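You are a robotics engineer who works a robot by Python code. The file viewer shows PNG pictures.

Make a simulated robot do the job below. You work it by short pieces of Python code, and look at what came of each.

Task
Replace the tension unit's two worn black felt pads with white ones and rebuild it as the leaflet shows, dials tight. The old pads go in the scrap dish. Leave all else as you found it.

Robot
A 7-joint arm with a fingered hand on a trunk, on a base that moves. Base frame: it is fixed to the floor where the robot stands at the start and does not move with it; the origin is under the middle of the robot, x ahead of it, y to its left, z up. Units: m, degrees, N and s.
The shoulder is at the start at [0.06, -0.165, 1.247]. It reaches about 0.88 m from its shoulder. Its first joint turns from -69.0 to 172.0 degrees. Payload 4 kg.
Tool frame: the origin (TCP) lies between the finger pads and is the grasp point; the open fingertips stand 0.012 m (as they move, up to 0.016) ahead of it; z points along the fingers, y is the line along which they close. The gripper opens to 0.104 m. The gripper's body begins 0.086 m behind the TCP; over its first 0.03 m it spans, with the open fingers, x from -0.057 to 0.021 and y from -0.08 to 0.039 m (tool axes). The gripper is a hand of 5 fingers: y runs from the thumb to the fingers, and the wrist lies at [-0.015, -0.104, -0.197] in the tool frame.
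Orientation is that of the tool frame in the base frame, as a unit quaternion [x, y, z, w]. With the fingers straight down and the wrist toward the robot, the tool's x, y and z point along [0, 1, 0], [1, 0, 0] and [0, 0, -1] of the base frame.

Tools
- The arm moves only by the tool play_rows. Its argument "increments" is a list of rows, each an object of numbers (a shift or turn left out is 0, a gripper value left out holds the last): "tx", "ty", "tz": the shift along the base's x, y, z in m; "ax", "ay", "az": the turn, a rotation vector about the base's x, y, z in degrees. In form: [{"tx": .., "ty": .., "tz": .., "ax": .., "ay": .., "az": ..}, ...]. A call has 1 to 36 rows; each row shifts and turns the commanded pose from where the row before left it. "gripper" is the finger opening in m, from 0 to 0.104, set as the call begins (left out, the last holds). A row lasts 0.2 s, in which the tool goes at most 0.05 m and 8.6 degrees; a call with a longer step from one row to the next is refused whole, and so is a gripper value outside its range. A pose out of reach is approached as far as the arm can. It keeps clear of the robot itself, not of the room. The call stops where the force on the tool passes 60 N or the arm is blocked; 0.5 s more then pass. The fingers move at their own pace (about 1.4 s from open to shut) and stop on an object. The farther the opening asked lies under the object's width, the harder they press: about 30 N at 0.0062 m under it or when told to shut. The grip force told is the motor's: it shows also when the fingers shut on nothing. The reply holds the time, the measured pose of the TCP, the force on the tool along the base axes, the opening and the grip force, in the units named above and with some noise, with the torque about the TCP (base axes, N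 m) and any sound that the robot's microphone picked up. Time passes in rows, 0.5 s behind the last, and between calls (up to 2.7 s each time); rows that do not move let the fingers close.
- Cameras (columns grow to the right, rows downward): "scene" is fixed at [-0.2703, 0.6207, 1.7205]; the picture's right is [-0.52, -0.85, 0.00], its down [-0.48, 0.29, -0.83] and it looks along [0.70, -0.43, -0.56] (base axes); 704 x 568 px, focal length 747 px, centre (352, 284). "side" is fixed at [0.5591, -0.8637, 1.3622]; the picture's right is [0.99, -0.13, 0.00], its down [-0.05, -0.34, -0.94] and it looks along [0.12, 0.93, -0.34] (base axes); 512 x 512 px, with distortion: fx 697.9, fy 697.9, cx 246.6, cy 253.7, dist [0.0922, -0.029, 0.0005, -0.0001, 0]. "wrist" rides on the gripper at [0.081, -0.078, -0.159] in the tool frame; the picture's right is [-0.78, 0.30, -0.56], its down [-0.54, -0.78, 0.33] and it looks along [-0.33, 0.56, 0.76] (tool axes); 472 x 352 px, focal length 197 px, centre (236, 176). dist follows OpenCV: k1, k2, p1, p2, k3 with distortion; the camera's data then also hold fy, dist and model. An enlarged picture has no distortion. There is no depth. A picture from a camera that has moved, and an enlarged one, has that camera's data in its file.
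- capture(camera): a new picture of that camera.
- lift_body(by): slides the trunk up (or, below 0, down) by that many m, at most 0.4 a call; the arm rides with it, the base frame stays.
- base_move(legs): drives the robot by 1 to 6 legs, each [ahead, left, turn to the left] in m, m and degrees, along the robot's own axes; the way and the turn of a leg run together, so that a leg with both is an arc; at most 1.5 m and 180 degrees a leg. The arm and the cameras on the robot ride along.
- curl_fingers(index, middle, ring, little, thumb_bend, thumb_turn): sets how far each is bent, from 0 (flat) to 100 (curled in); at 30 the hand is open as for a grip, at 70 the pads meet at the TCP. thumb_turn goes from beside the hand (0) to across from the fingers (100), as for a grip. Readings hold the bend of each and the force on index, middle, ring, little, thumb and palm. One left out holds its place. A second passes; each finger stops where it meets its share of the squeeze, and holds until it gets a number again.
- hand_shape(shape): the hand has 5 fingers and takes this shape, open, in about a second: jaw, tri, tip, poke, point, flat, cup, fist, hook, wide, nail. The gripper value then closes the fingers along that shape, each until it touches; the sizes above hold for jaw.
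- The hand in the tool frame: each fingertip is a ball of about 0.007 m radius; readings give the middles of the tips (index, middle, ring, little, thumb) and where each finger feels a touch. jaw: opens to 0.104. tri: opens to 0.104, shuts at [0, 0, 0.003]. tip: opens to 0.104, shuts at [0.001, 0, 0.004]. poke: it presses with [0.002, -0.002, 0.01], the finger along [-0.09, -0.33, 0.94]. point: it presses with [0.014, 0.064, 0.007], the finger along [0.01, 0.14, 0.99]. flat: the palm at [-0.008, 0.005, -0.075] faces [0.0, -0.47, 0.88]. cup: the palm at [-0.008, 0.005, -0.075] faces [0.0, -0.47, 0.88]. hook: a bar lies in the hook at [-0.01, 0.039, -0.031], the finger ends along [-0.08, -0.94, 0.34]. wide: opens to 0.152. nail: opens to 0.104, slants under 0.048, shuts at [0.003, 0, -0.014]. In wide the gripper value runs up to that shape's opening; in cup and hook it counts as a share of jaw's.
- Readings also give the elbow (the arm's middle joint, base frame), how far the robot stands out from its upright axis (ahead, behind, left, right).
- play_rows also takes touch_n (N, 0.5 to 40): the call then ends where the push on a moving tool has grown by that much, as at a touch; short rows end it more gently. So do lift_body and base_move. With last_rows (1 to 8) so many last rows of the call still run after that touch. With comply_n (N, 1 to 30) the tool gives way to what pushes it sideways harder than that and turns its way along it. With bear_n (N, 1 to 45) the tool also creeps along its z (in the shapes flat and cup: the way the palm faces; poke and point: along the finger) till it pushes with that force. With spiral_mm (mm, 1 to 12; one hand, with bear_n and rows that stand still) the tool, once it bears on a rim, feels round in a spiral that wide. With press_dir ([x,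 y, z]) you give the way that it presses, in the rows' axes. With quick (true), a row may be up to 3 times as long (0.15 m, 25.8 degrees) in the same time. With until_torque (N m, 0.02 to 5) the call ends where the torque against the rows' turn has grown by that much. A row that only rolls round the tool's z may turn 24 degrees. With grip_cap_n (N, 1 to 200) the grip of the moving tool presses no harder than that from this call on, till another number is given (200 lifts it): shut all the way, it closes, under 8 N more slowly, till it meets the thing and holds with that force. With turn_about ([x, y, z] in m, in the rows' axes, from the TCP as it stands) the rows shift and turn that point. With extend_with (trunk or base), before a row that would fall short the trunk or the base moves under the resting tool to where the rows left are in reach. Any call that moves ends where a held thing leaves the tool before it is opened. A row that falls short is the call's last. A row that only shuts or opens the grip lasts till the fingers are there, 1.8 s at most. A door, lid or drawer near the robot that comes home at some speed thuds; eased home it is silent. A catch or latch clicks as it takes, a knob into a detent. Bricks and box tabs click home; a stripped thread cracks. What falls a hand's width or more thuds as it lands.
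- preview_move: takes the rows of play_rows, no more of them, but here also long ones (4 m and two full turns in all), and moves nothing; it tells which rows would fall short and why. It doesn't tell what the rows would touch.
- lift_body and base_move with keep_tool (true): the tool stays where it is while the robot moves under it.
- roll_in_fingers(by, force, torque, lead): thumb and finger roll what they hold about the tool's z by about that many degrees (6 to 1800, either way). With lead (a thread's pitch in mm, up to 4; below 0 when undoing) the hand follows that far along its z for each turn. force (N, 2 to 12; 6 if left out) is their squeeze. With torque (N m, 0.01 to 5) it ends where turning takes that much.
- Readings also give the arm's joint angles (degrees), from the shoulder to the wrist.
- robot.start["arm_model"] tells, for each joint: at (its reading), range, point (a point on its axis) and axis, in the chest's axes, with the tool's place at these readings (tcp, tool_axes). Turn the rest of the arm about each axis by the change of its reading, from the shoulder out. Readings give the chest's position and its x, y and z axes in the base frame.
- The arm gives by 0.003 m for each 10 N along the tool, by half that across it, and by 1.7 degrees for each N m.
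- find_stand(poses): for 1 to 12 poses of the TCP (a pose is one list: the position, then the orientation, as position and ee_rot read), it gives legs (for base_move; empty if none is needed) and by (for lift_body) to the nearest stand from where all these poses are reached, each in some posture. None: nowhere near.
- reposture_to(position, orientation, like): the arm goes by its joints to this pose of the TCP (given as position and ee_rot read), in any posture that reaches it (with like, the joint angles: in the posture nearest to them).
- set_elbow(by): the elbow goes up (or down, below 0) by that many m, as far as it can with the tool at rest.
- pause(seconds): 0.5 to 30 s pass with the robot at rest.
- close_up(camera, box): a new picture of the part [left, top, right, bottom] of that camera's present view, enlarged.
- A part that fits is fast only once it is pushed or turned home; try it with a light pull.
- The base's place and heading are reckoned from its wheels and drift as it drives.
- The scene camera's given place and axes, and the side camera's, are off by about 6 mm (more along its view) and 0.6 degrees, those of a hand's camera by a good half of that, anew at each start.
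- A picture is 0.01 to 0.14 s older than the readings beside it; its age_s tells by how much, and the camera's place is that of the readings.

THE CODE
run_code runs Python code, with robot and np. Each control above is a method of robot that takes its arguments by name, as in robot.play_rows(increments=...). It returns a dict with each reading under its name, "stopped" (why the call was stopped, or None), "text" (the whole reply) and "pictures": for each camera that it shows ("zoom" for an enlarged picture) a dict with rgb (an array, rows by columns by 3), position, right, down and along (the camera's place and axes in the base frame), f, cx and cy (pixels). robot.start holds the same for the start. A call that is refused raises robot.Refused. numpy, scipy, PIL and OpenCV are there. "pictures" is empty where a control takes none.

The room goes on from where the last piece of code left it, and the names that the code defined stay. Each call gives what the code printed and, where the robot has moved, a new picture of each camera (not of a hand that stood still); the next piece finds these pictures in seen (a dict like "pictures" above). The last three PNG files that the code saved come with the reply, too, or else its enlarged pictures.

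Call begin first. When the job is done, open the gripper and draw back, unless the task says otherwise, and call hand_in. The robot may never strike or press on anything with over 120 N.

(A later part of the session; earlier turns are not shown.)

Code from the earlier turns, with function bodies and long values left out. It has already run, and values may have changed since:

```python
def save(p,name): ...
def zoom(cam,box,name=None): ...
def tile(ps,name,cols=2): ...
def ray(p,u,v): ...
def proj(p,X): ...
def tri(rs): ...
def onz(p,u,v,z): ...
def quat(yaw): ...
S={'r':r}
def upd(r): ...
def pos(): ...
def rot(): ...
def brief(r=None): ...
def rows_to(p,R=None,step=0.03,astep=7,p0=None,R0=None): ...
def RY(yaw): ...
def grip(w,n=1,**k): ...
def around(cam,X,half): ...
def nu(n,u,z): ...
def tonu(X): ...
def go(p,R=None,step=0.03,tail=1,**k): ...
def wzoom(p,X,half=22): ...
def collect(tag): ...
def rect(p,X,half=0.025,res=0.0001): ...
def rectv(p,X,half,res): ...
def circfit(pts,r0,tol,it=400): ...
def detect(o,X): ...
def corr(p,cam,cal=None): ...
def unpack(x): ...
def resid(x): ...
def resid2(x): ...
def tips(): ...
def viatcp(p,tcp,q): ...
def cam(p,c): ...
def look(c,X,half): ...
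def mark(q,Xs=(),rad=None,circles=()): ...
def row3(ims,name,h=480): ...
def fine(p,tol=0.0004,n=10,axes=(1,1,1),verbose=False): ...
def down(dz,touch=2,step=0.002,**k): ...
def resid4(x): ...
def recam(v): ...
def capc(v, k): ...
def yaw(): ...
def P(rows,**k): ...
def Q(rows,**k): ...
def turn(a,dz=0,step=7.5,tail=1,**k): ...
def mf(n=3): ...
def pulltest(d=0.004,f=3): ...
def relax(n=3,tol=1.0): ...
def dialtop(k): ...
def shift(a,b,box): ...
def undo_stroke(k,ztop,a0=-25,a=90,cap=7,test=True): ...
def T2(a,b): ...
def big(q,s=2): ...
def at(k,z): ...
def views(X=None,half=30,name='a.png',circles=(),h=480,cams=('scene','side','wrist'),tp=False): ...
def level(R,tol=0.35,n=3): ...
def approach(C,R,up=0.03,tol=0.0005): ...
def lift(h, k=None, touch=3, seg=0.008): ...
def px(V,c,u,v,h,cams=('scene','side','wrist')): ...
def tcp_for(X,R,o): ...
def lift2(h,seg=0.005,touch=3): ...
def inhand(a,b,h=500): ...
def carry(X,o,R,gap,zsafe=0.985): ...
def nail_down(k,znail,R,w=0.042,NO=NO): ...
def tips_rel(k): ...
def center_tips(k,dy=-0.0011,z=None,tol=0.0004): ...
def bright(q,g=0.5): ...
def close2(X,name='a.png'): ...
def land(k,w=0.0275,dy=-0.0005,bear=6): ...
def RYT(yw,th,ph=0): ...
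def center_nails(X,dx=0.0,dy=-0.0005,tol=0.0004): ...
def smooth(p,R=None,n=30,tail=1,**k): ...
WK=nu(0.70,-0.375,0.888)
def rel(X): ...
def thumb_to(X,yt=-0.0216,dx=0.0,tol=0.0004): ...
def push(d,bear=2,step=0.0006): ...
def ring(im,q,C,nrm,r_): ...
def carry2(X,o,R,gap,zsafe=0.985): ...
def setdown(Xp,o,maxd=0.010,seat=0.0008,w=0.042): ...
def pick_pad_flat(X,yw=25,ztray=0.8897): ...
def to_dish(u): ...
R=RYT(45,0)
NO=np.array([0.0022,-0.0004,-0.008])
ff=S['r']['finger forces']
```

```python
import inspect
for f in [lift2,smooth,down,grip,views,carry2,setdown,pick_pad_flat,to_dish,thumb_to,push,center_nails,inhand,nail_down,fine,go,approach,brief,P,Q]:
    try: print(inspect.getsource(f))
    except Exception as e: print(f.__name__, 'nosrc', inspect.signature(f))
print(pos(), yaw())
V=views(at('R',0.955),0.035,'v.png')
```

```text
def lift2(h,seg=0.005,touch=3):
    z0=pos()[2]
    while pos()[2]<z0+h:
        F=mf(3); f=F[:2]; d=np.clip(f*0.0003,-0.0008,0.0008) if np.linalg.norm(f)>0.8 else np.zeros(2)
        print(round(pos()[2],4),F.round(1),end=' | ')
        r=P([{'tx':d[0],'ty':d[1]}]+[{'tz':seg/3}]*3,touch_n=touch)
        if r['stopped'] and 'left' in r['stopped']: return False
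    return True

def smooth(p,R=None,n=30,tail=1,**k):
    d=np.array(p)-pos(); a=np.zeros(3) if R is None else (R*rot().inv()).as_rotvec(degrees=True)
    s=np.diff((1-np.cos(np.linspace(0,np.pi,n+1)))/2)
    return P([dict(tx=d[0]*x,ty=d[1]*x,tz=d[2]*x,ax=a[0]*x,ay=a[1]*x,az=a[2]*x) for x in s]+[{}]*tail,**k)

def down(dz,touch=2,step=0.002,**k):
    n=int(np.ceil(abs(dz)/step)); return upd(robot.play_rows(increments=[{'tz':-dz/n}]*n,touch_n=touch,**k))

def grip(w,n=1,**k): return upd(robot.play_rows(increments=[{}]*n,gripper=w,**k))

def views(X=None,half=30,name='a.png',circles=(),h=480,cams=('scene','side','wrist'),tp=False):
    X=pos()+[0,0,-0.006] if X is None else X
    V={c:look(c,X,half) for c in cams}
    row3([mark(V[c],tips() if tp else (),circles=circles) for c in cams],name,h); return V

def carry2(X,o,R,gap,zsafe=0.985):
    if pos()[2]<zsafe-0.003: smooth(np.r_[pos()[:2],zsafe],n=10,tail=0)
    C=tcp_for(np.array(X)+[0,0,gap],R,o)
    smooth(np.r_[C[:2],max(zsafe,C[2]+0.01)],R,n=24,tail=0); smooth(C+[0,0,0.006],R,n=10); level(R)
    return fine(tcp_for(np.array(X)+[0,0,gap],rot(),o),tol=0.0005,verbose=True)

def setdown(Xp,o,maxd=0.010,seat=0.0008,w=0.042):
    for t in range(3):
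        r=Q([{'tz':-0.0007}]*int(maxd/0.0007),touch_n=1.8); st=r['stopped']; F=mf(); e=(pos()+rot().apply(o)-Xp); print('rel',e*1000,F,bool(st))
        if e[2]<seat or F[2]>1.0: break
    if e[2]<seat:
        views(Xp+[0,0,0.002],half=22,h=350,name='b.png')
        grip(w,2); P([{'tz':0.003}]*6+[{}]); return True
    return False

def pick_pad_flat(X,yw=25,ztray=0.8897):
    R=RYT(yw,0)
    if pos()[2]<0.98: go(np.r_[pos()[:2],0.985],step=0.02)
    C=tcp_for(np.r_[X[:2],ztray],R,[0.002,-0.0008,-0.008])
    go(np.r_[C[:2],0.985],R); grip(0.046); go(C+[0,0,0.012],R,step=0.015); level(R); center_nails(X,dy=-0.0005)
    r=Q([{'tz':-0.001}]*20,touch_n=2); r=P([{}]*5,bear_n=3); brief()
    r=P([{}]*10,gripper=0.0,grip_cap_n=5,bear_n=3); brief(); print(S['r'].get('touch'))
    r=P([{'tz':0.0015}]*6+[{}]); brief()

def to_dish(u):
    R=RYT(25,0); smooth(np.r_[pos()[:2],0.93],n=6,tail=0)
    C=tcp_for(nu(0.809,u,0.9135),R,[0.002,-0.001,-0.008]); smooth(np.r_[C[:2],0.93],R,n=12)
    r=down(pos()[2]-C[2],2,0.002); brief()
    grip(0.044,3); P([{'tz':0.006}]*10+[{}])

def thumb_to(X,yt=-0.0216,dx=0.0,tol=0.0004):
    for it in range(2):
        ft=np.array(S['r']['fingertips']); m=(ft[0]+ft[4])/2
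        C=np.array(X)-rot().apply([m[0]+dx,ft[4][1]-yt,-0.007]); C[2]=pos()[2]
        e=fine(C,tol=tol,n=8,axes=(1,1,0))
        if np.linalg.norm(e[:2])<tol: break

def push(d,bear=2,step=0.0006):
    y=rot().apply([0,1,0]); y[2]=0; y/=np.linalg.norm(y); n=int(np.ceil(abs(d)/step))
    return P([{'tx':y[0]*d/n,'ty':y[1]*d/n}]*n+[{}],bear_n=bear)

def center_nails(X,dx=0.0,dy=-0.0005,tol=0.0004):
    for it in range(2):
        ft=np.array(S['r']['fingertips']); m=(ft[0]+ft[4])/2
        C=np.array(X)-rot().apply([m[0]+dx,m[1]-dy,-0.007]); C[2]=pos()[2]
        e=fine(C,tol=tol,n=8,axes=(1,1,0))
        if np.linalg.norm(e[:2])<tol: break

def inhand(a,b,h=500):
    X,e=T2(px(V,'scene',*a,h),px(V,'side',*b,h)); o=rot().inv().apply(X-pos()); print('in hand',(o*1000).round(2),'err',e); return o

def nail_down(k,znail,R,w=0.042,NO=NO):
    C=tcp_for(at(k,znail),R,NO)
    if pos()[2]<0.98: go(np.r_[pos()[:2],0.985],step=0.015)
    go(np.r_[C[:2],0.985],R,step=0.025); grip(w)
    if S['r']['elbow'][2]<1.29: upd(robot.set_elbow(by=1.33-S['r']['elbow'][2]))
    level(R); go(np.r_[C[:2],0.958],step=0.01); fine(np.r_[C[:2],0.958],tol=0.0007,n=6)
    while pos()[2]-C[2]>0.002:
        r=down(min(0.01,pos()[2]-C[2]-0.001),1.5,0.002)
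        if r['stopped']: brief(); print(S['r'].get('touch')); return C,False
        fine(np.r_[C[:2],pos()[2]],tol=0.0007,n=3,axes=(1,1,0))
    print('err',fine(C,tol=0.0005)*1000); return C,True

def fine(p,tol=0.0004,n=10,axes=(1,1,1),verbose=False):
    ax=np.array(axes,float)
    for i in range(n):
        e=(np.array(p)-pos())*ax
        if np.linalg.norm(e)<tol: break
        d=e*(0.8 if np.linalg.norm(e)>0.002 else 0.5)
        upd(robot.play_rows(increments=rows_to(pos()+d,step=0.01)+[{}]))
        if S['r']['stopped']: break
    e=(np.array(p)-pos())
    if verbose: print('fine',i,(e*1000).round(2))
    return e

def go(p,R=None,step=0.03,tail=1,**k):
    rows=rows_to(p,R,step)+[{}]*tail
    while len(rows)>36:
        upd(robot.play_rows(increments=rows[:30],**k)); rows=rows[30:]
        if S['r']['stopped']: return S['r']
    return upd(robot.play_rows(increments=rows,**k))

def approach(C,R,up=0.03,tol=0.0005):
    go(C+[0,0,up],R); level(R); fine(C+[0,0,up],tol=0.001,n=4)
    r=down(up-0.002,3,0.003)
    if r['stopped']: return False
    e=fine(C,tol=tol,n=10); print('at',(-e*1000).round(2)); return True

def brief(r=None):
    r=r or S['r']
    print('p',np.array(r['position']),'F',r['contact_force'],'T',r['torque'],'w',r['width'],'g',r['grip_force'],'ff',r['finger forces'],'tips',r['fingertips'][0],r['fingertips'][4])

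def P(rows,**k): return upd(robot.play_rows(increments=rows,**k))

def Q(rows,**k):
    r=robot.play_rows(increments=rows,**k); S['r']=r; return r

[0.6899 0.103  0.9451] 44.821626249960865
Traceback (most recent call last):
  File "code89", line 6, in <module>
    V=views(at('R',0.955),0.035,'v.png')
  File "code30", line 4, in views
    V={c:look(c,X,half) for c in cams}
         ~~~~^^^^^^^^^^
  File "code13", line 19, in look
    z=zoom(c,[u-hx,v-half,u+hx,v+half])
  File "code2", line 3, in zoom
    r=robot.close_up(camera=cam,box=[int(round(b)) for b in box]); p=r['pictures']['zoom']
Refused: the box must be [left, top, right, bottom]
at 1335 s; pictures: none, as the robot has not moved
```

```python
V=views(at('R',0.955),30,'v0.png',h=400)
ok=lift2(0.012,seg=0.003); print(ok); brief()
V=views(None,30,'v1.png',h=400)
```

```text
0.9451 [ 0.   0.2 -0.1] | 0.9485 [ 0.6 -0.2 -0.4] | 0.9505 [0.1 0.  0. ] | 0.954 [-0.  -0.2  0.1] | 0.9564 [ 0.   0.1 -0.1] | True
p [0.6924 0.1029 0.9594] F [0.7, -0.4, 0.5] T [0.0, 0.03, -0.03] w 0.0272 g 4.9 ff [5.8, 0.0, 0.0, 0.1, 5.5, 0.0] tips [0.0024, 0.0211, -0.012] [0.0022, -0.0225, -0.0138]
at 1345 s; pictures: scene, wrist, side, v0.png, v1.png
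```

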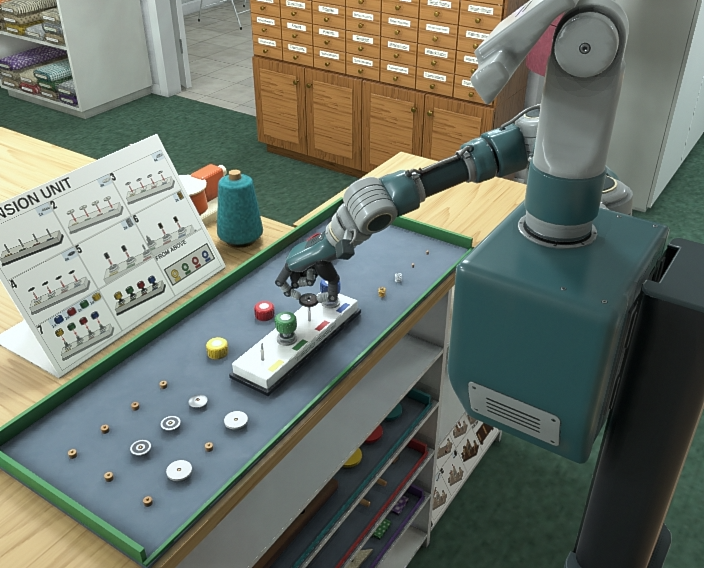

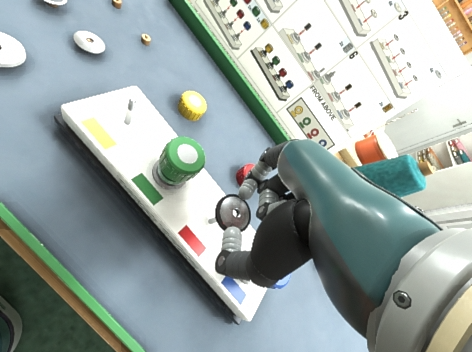

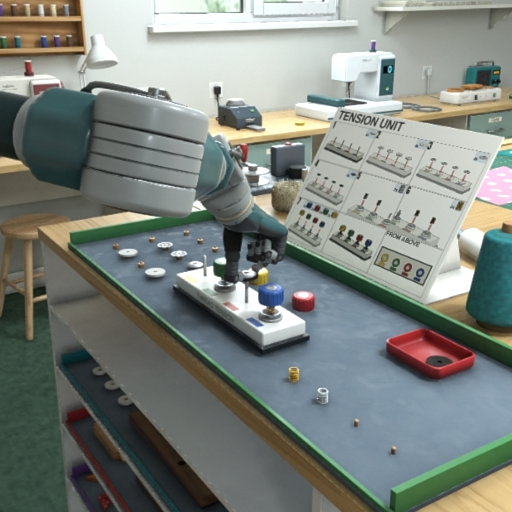

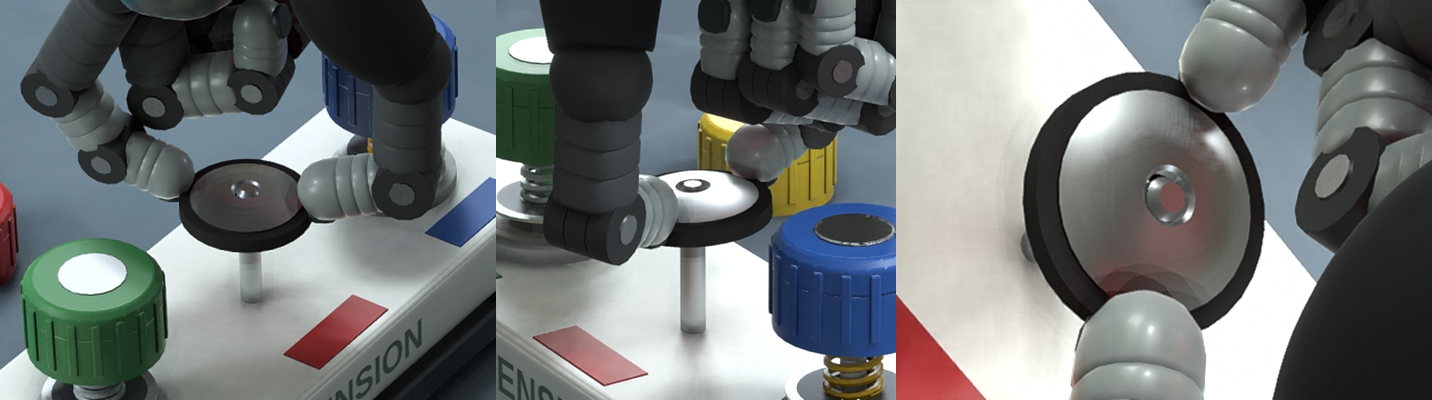

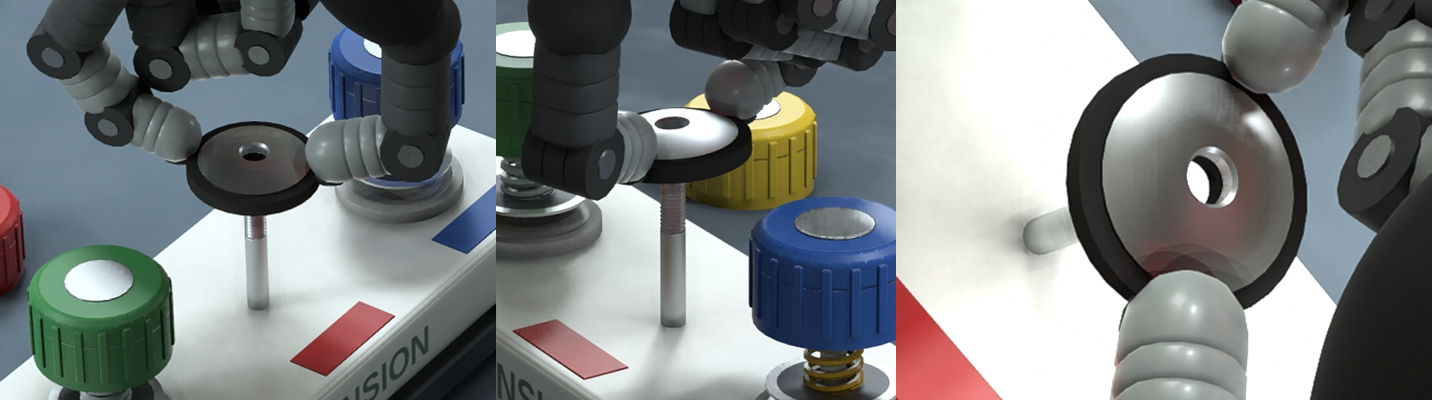

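```python
smooth(np.r_[pos()[:2],0.984],n=10,tail=0)
R=RYT(-5,-1)
C=tcp_for(np.r_[WK[:2],0.99],R,[0.002,-0.0008,-0.008]); print(WK,C)
smooth(np.r_[C[:2],0.984],R,n=34); brief()
V=views(None,30,'v1.png',h=400)
```

```text
[ 0.7929 -0.044   0.888 ] [ 0.7935 -0.046   0.982 ]
p [ 0.7947 -0.045   0.9841] F [0.7, 0.1, 0.0] T [-0.01, 0.01, 0.02] w 0.0267 g 5.5 ff [6.3, 0.0, 0.1, 0.0, 6.0, 0.0] tips [0.0025, 0.0209, -0.0139] [0.0017, -0.0245, -0.0139]
at 1354 s; pictures: scene, wrist, side, v1.png
```

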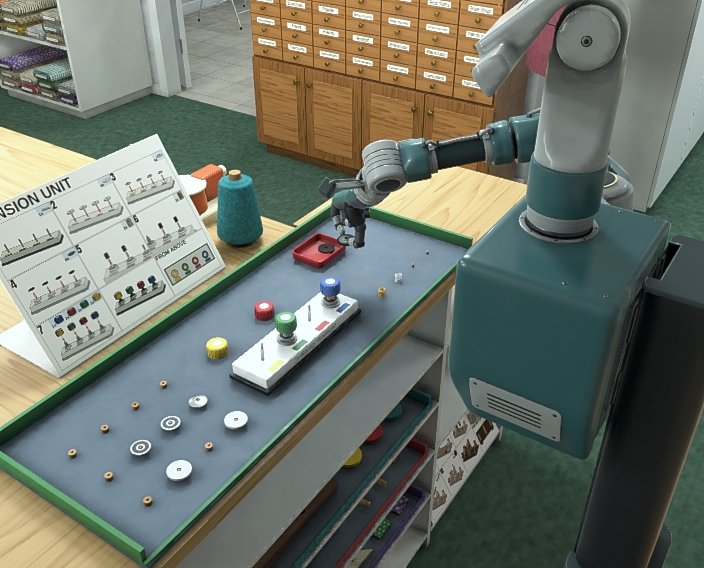

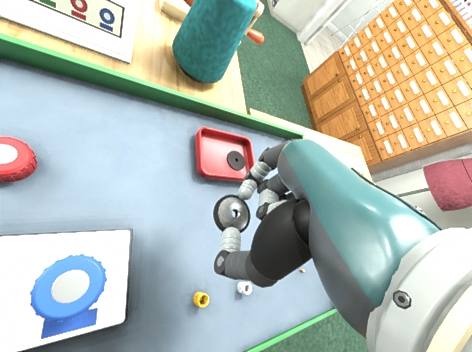

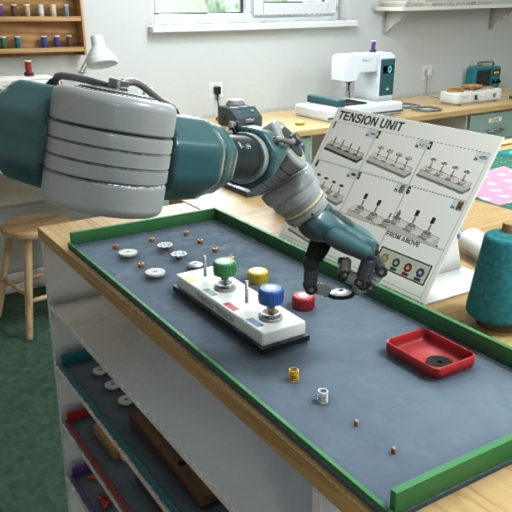

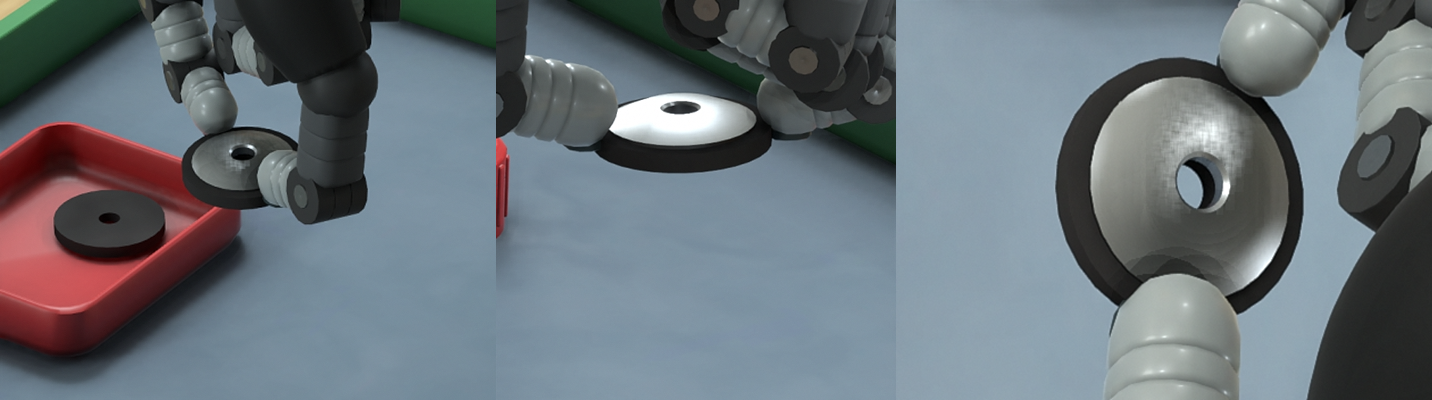

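```python
R=RYT(-5,-2)
smooth(np.r_[pos()[:2],0.893],R,n=24); brief()
V=views(None,30,'v0.png',h=400)
r=down(0.016,1.5,0.001); print(r['stopped']); brief()
r=P([{}]*4,bear_n=2); brief()
V=views(None,30,'v1.png',h=400)
```

```text
p [ 0.7935 -0.0459  0.8926] F [-0.7, 0.3, -0.7] T [0.01, 0.01, 0.0] w 0.0275 g 5.8 ff [6.4, 0.1, 0.0, 0.0, 6.1, 0.0] tips [0.0016, 0.0205, -0.0132] [0.0012, -0.0232, -0.015]
STOPPED: stopped in row 14: the force on the tool changed by as much as was asked; the commanded pose now lies on the row's line, as far along as the tool got
stopped in row 14: the force on the tool changed by as much as was asked; the commanded pose now lies on the row's line, as far along as the tool got
p [ 0.7935 -0.0458  0.8822] F [-0.7, 0.5, 0.5] T [0.02, 0.0, -0.01] w 0.0279 g 4.8 ff [7.5, 0.1, 0.0, 0.0, 6.0, 0.1] tips [0.0016, 0.0205, -0.0132] [0.0012, -0.0232, -0.015]
p [ 0.7933 -0.0457  0.8818] F [-0.1, 0.6, 2.8] T [-0.01, -0.03, 0.0] w 0.028 g 5.0 ff [8.1, 0.1, 0.1, 0.1, 7.7, 0.1] tips [0.0016, 0.0205, -0.0132] [0.0005, -0.0233, -0.0149]
at 1363 s; pictures: scene, wrist, side, v0.png, v1.png
```

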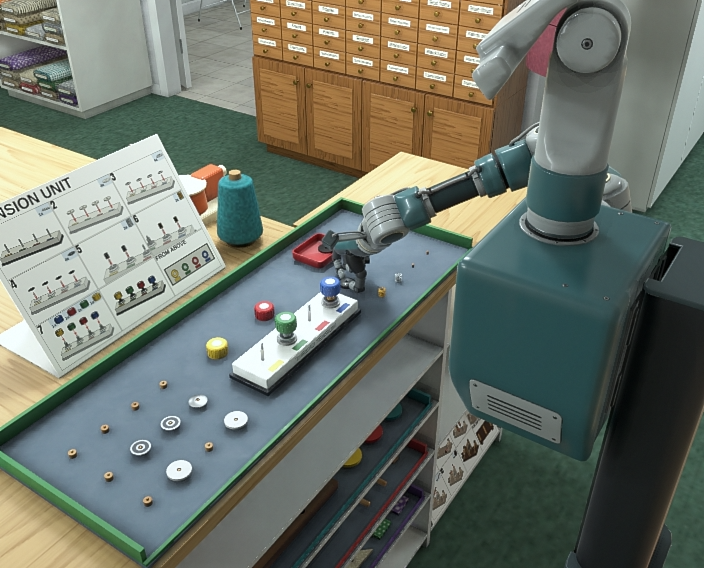

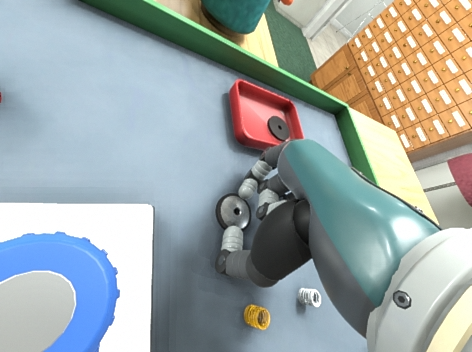

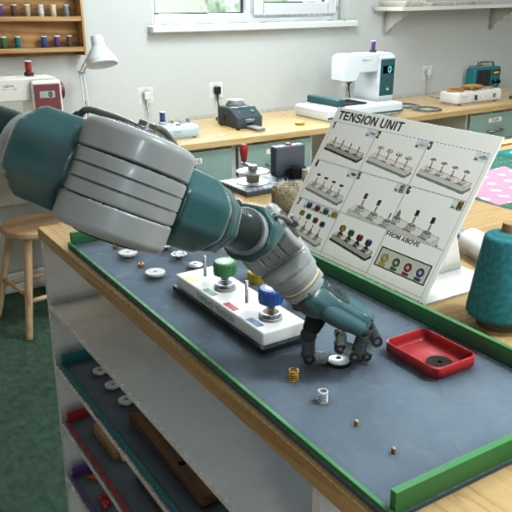

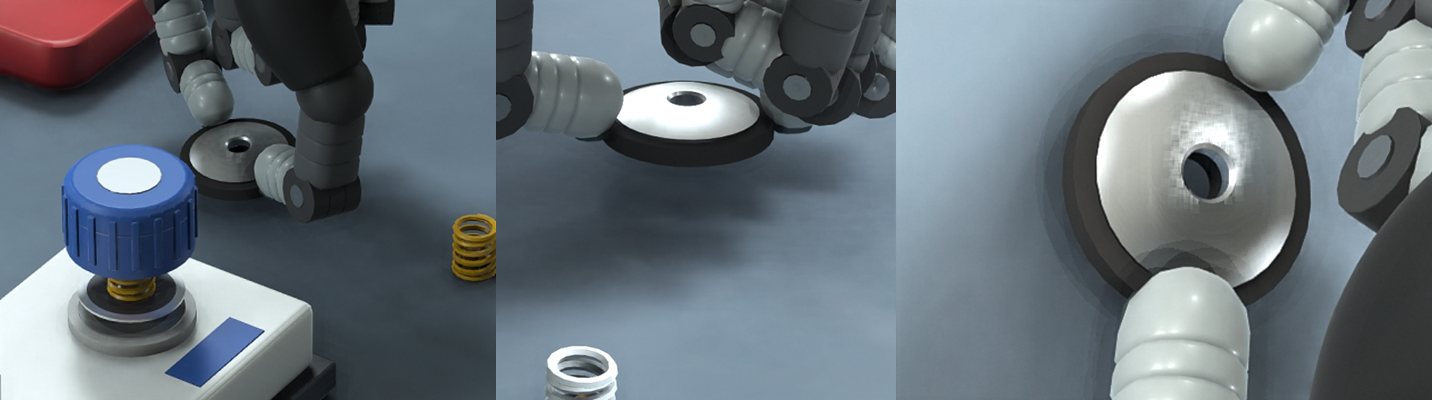

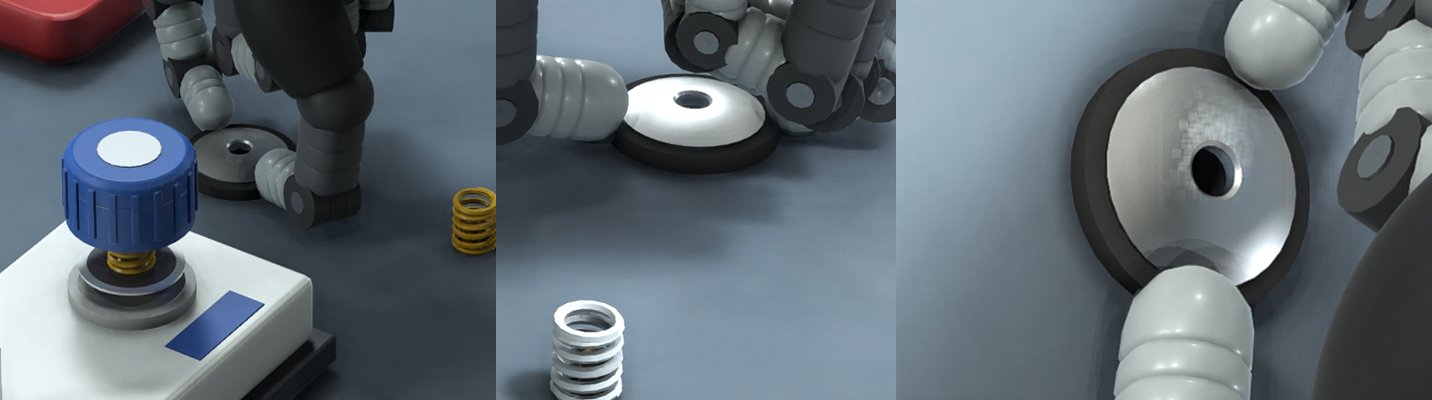

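```python
grip(0.040,3); P([{'tz':0.003}]*7+[{}]); brief()
X0=np.r_[WK[:2],0.894]
V=views(X0,24,'v1.png',h=500)
```

```text
p [ 0.7922 -0.0451  0.9036] F [0.3, 0.0, 0.1] T [-0.02, -0.01, 0.02] w 0.0407 g 0.1 ff [0.1, 0.0, 0.0, 0.0, 0.0, 0.1] tips [0.0005, 0.027, -0.0138] [0.0012, -0.0278, -0.0154]
at 1367 s; pictures: scene, wrist, side, v1.png
```

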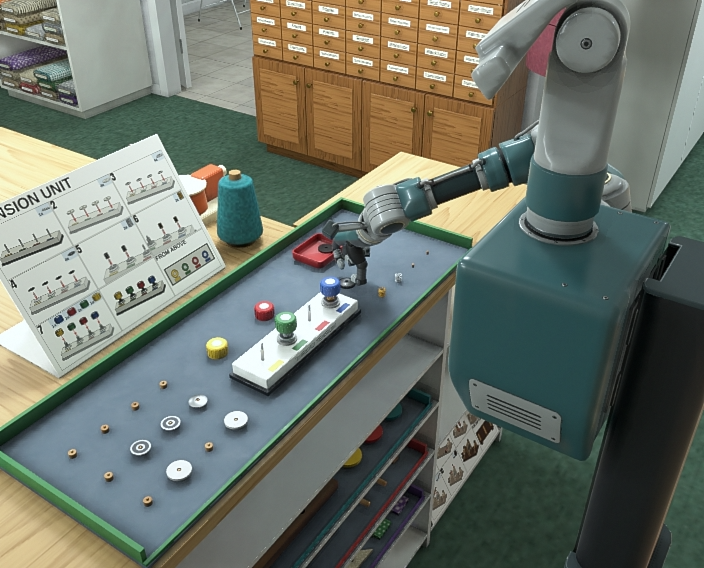

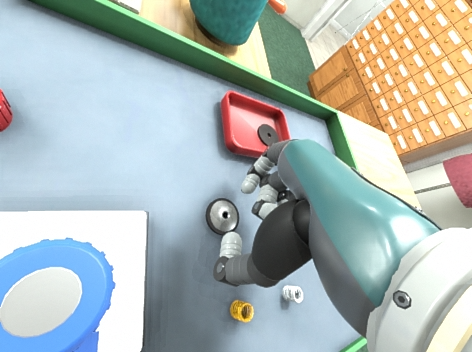

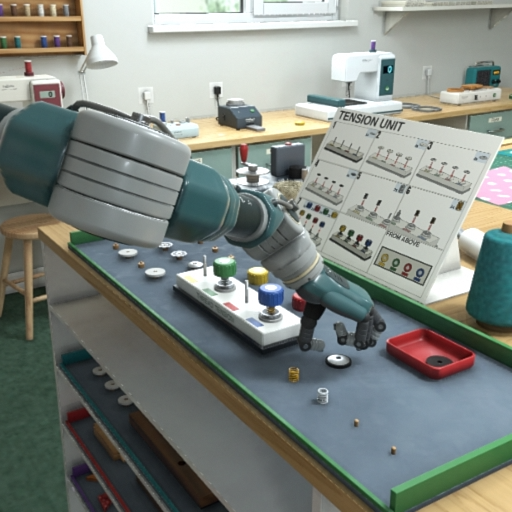

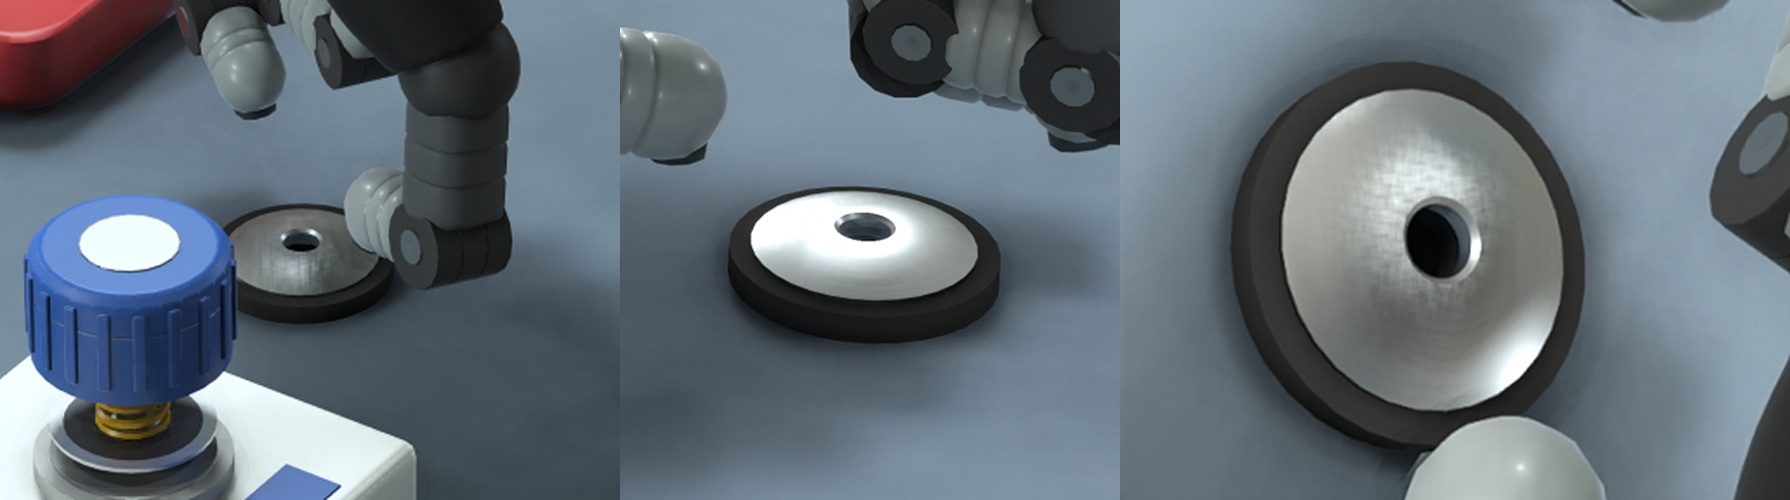

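```python
Xd,e=T2(px(V,'scene',301,239,500),px(V,'side',865-620,226,500)); print(Xd,e,tonu(Xd))
R=RYT(10,0); go(pos()+[0,0,0.004],R); grip(0.032); level(R)
go(np.r_[pos()[:2],0.893],step=0.005)
thumb_to(Xd,yt=-0.0215); brief()
V=views(Xd,24,'v0.png',h=500)
r=Q([{'tz':-0.0008}]*18,touch_n=2); print(r['stopped']); brief(); print(S['r'].get('touch'))
V=views(Xd,24,'v1.png',h=500)
```

```text
[ 0.7299 -0.0203  0.9137] 52.78 [ 0.653  -0.3269  0.9137]
p [ 0.7331 -0.0223  0.8912] F [-0.3, -0.8, 0.1] T [-0.04, 0.0, 0.01] w 0.0312 g 0.1 ff [0.0, 0.0, 0.0, 0.0, 0.1, 0.0] tips [0.0016, 0.023, -0.0141] [0.0024, -0.0236, -0.0154]
stopped in row 18: the force on the tool changed by as much as was asked; the commanded pose now lies on the row's line, as far along as the tool got
p [ 0.7329 -0.0232  0.881 ] F [-0.1, -0.1, -0.3] T [-0.01, 0.01, 0.02] w 0.0321 g 0.1 ff [0.3, 0.0, 0.0, 0.0, 0.0, 0.1] tips [0.0023, 0.0241, -0.0139] [0.0024, -0.0236, -0.0154]
None
at 1386 s; pictures: scene, wrist, side, v0.png, v1.png
```

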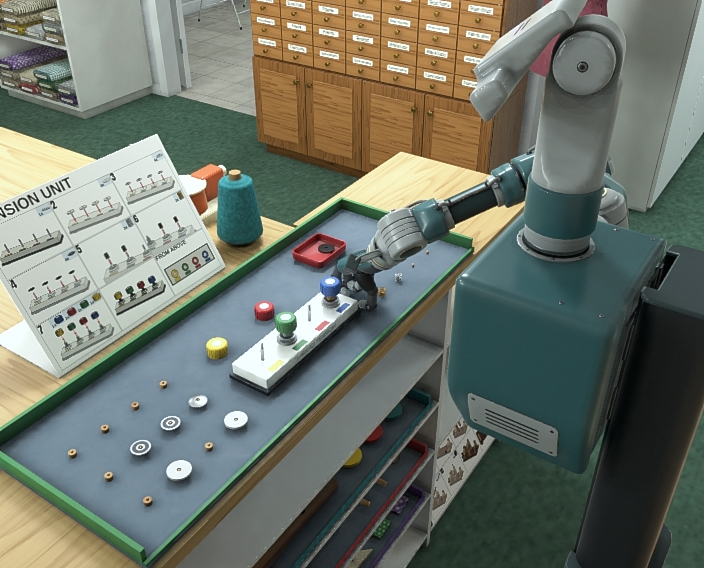

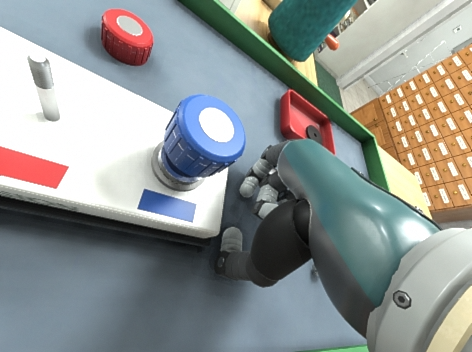

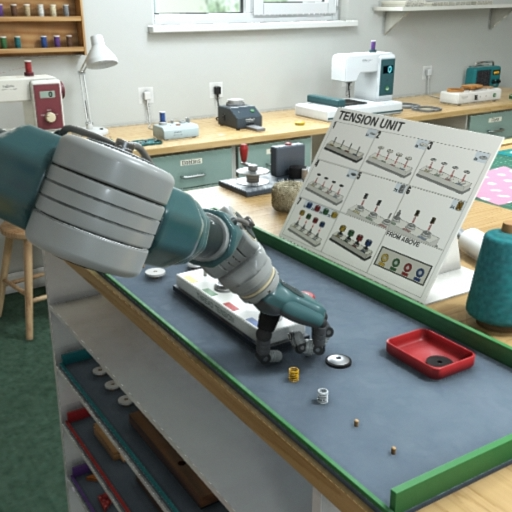

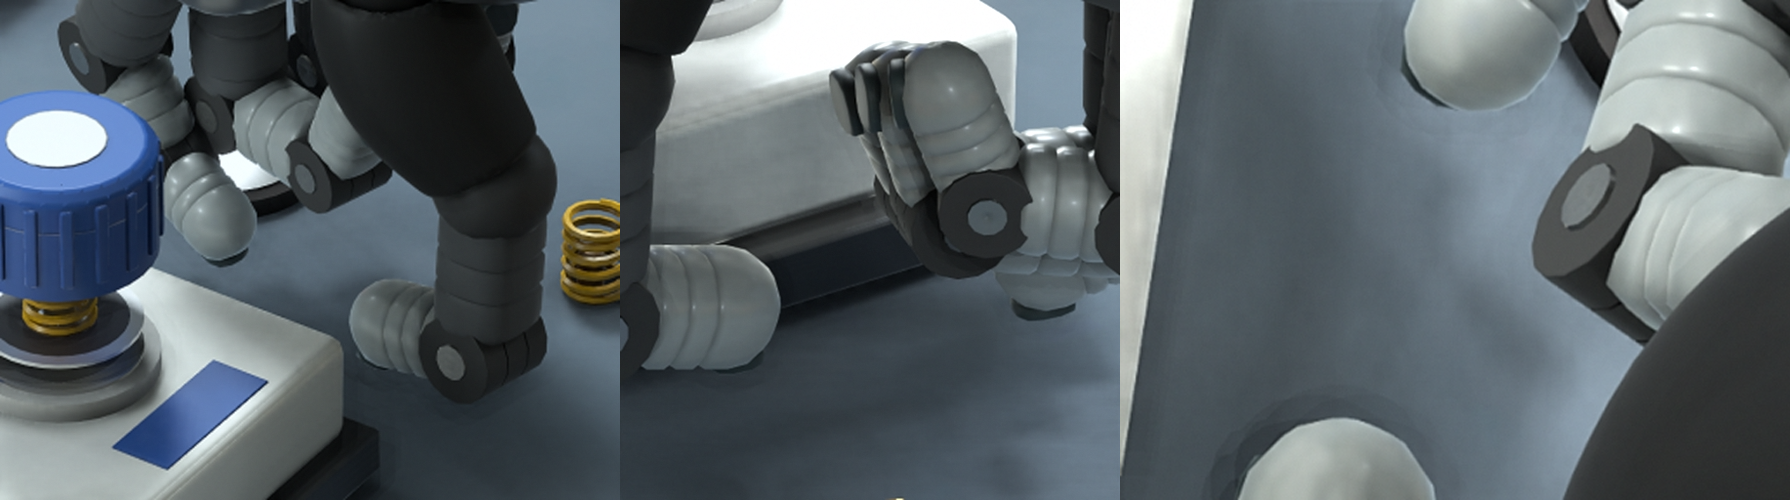

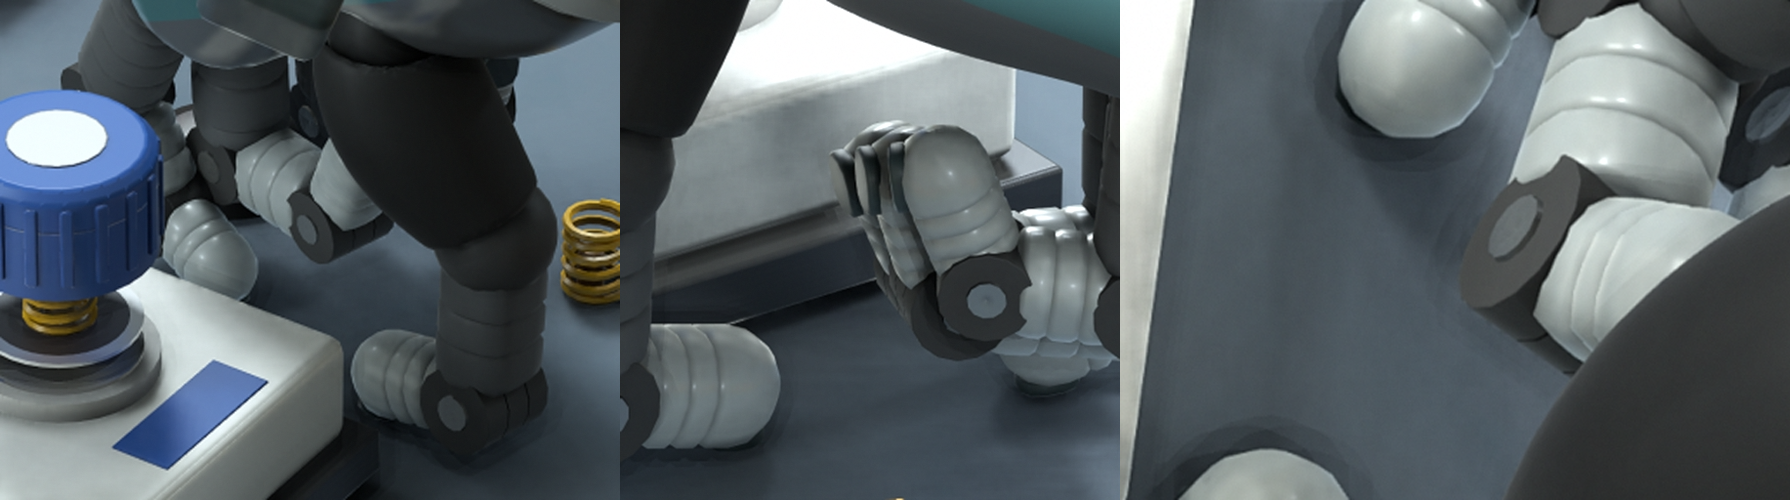

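```python
P([{'tz':0.004}]*8+[{'tz':0.012}]*6+[{}]); brief()
def meas(a,b,h=500,lim=2.0):
    X,e=T2(px(V,'scene',*a,h),px(V,'side',*b,h)); print('X',X.round(4),'err',e)
    assert e<lim, 'bad triangulation'
    return X
V=views(X0,24,'v1.png',h=500)
Vu=views(at('R',0.945),40,'v0.png',h=500,circles=())
```

```text
p [ 0.7328 -0.0232  0.9846] F [-0.6, 0.1, -0.2] T [0.02, -0.02, -0.02] w 0.0318 g 0.0 ff [0.1, 0.0, 0.0, 0.1, 0.0, 0.1] tips [0.0013, 0.0227, -0.0144] [0.0024, -0.0236, -0.0154]
at 1389 s; pictures: scene, wrist, side, v1.png, v0.png
```

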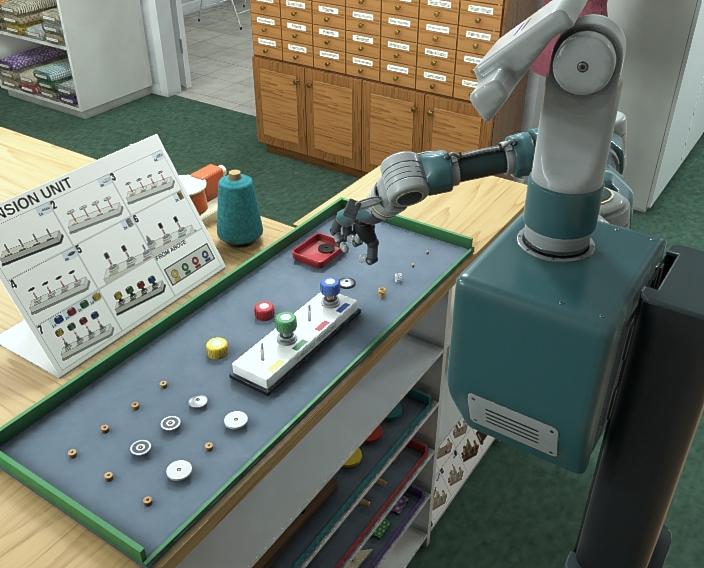

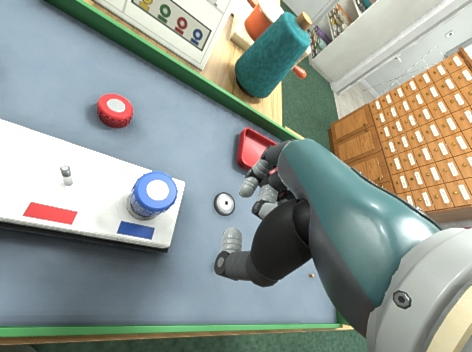

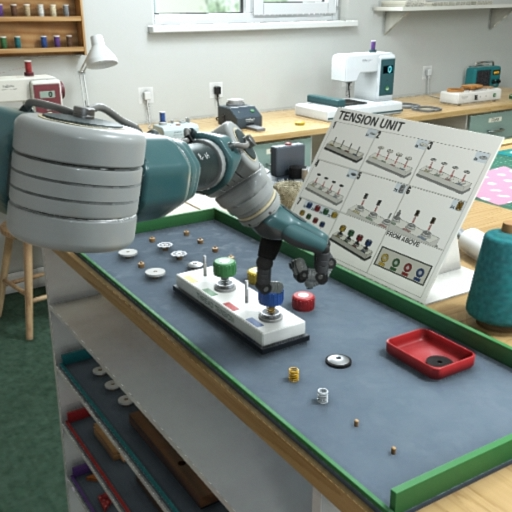

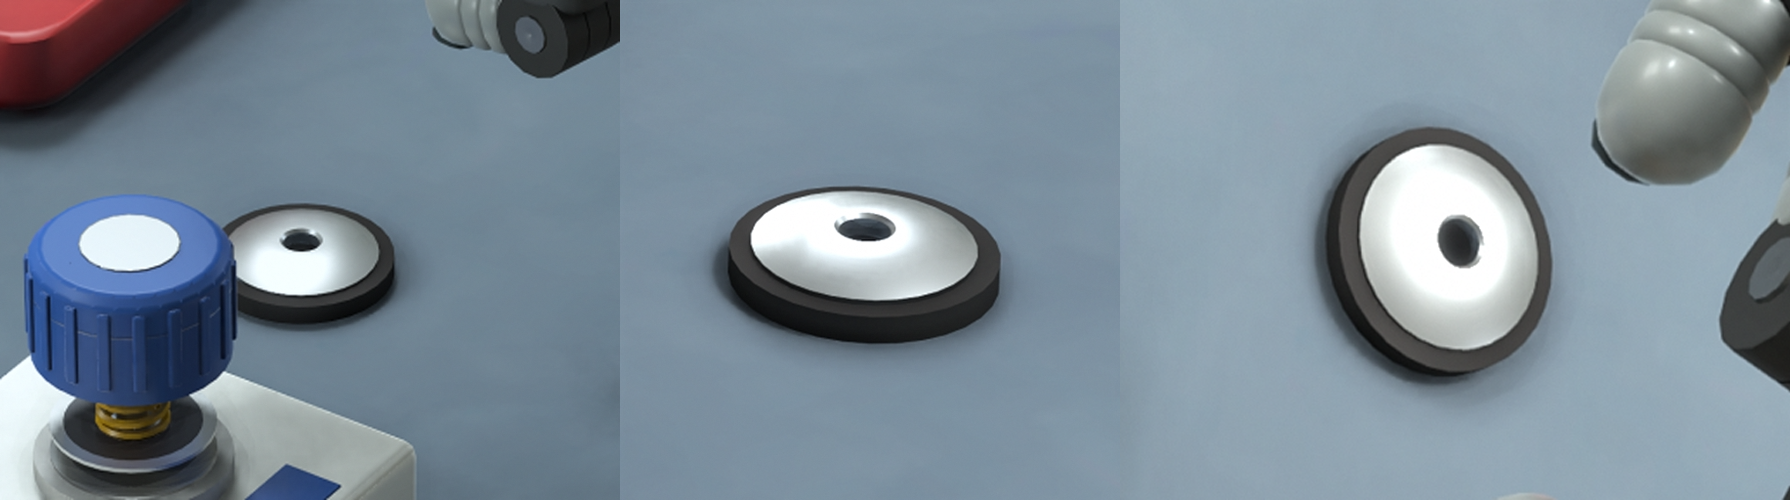

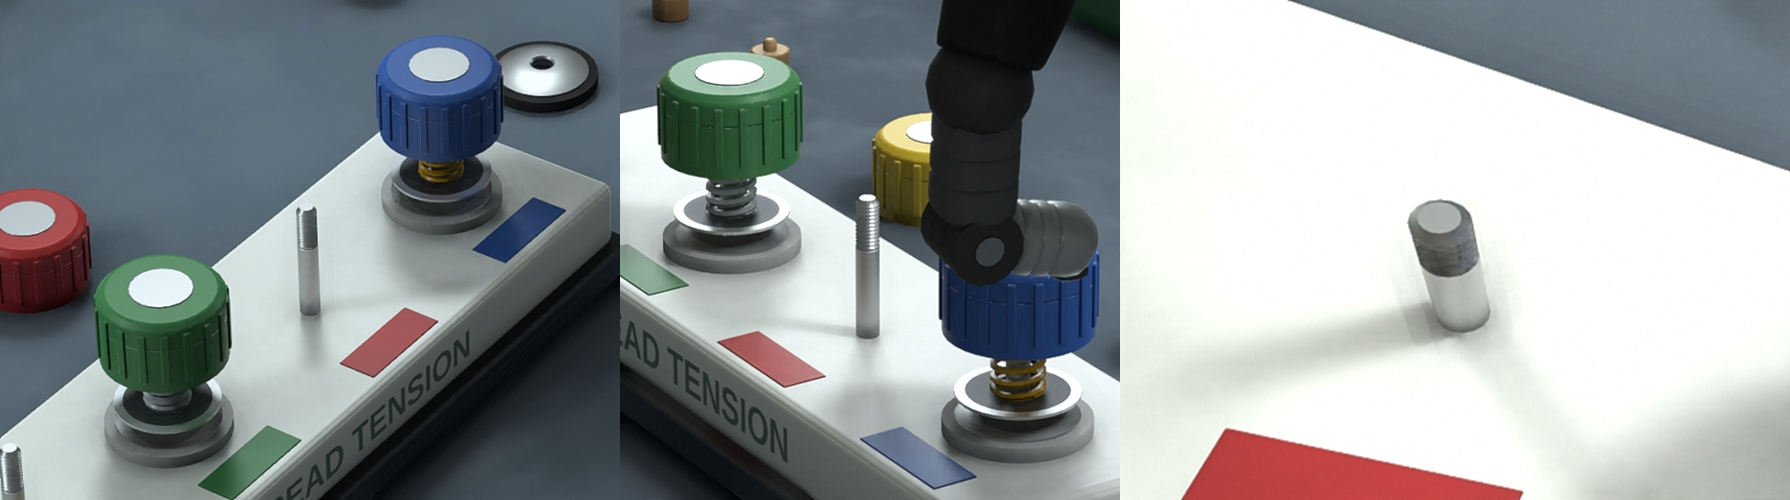

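```python
Xd=meas((301,239),(865,226))
assert np.linalg.norm(Xd[:2]-WK[:2])<0.006
R=RYT(10,0); C=tcp_for(np.r_[Xd[:2],0.903],R,[0.002,-0.002,-0.008])
smooth(np.r_[C[:2],0.984],R,n=10,tail=0); smooth(np.r_[C[:2],0.894],R,n=16); level(R)
thumb_to(Xd,yt=-0.0215); brief()
V=views(Xd,24,'v0.png',h=500)
r=Q([{'tz':-0.0008}]*18,touch_n=2); print(r['stopped']); brief(); print(S['r'].get('touch'))
V=views(Xd,24,'v1.png',h=500)
```

```text
X [ 0.7923 -0.0417  0.8972] err 0.53
p [ 0.7948 -0.0433  0.8945] F [0.3, -0.1, 0.0] T [0.03, -0.02, -0.01] w 0.0318 g 0.0 ff [0.0, 0.0, 0.0, 0.1, 0.0, 0.0] tips [0.0013, 0.0227, -0.0144] [0.0024, -0.0236, -0.0154]
stopped in row 16: the force on the tool changed by as much as was asked; the commanded pose now lies on the row's line, as far along as the tool got
p [ 0.7952 -0.0428  0.8843] F [-0.2, 0.1, -0.1] T [0.0, 0.01, 0.0] w 0.0324 g 0.1 ff [0.0, 0.0, 0.0, 0.1, 0.3, 0.0] tips [0.0013, 0.0227, -0.0144] [0.0024, -0.0236, -0.0154]
None
at 1402 s; pictures: scene, wrist, side, v0.png, v1.png
```

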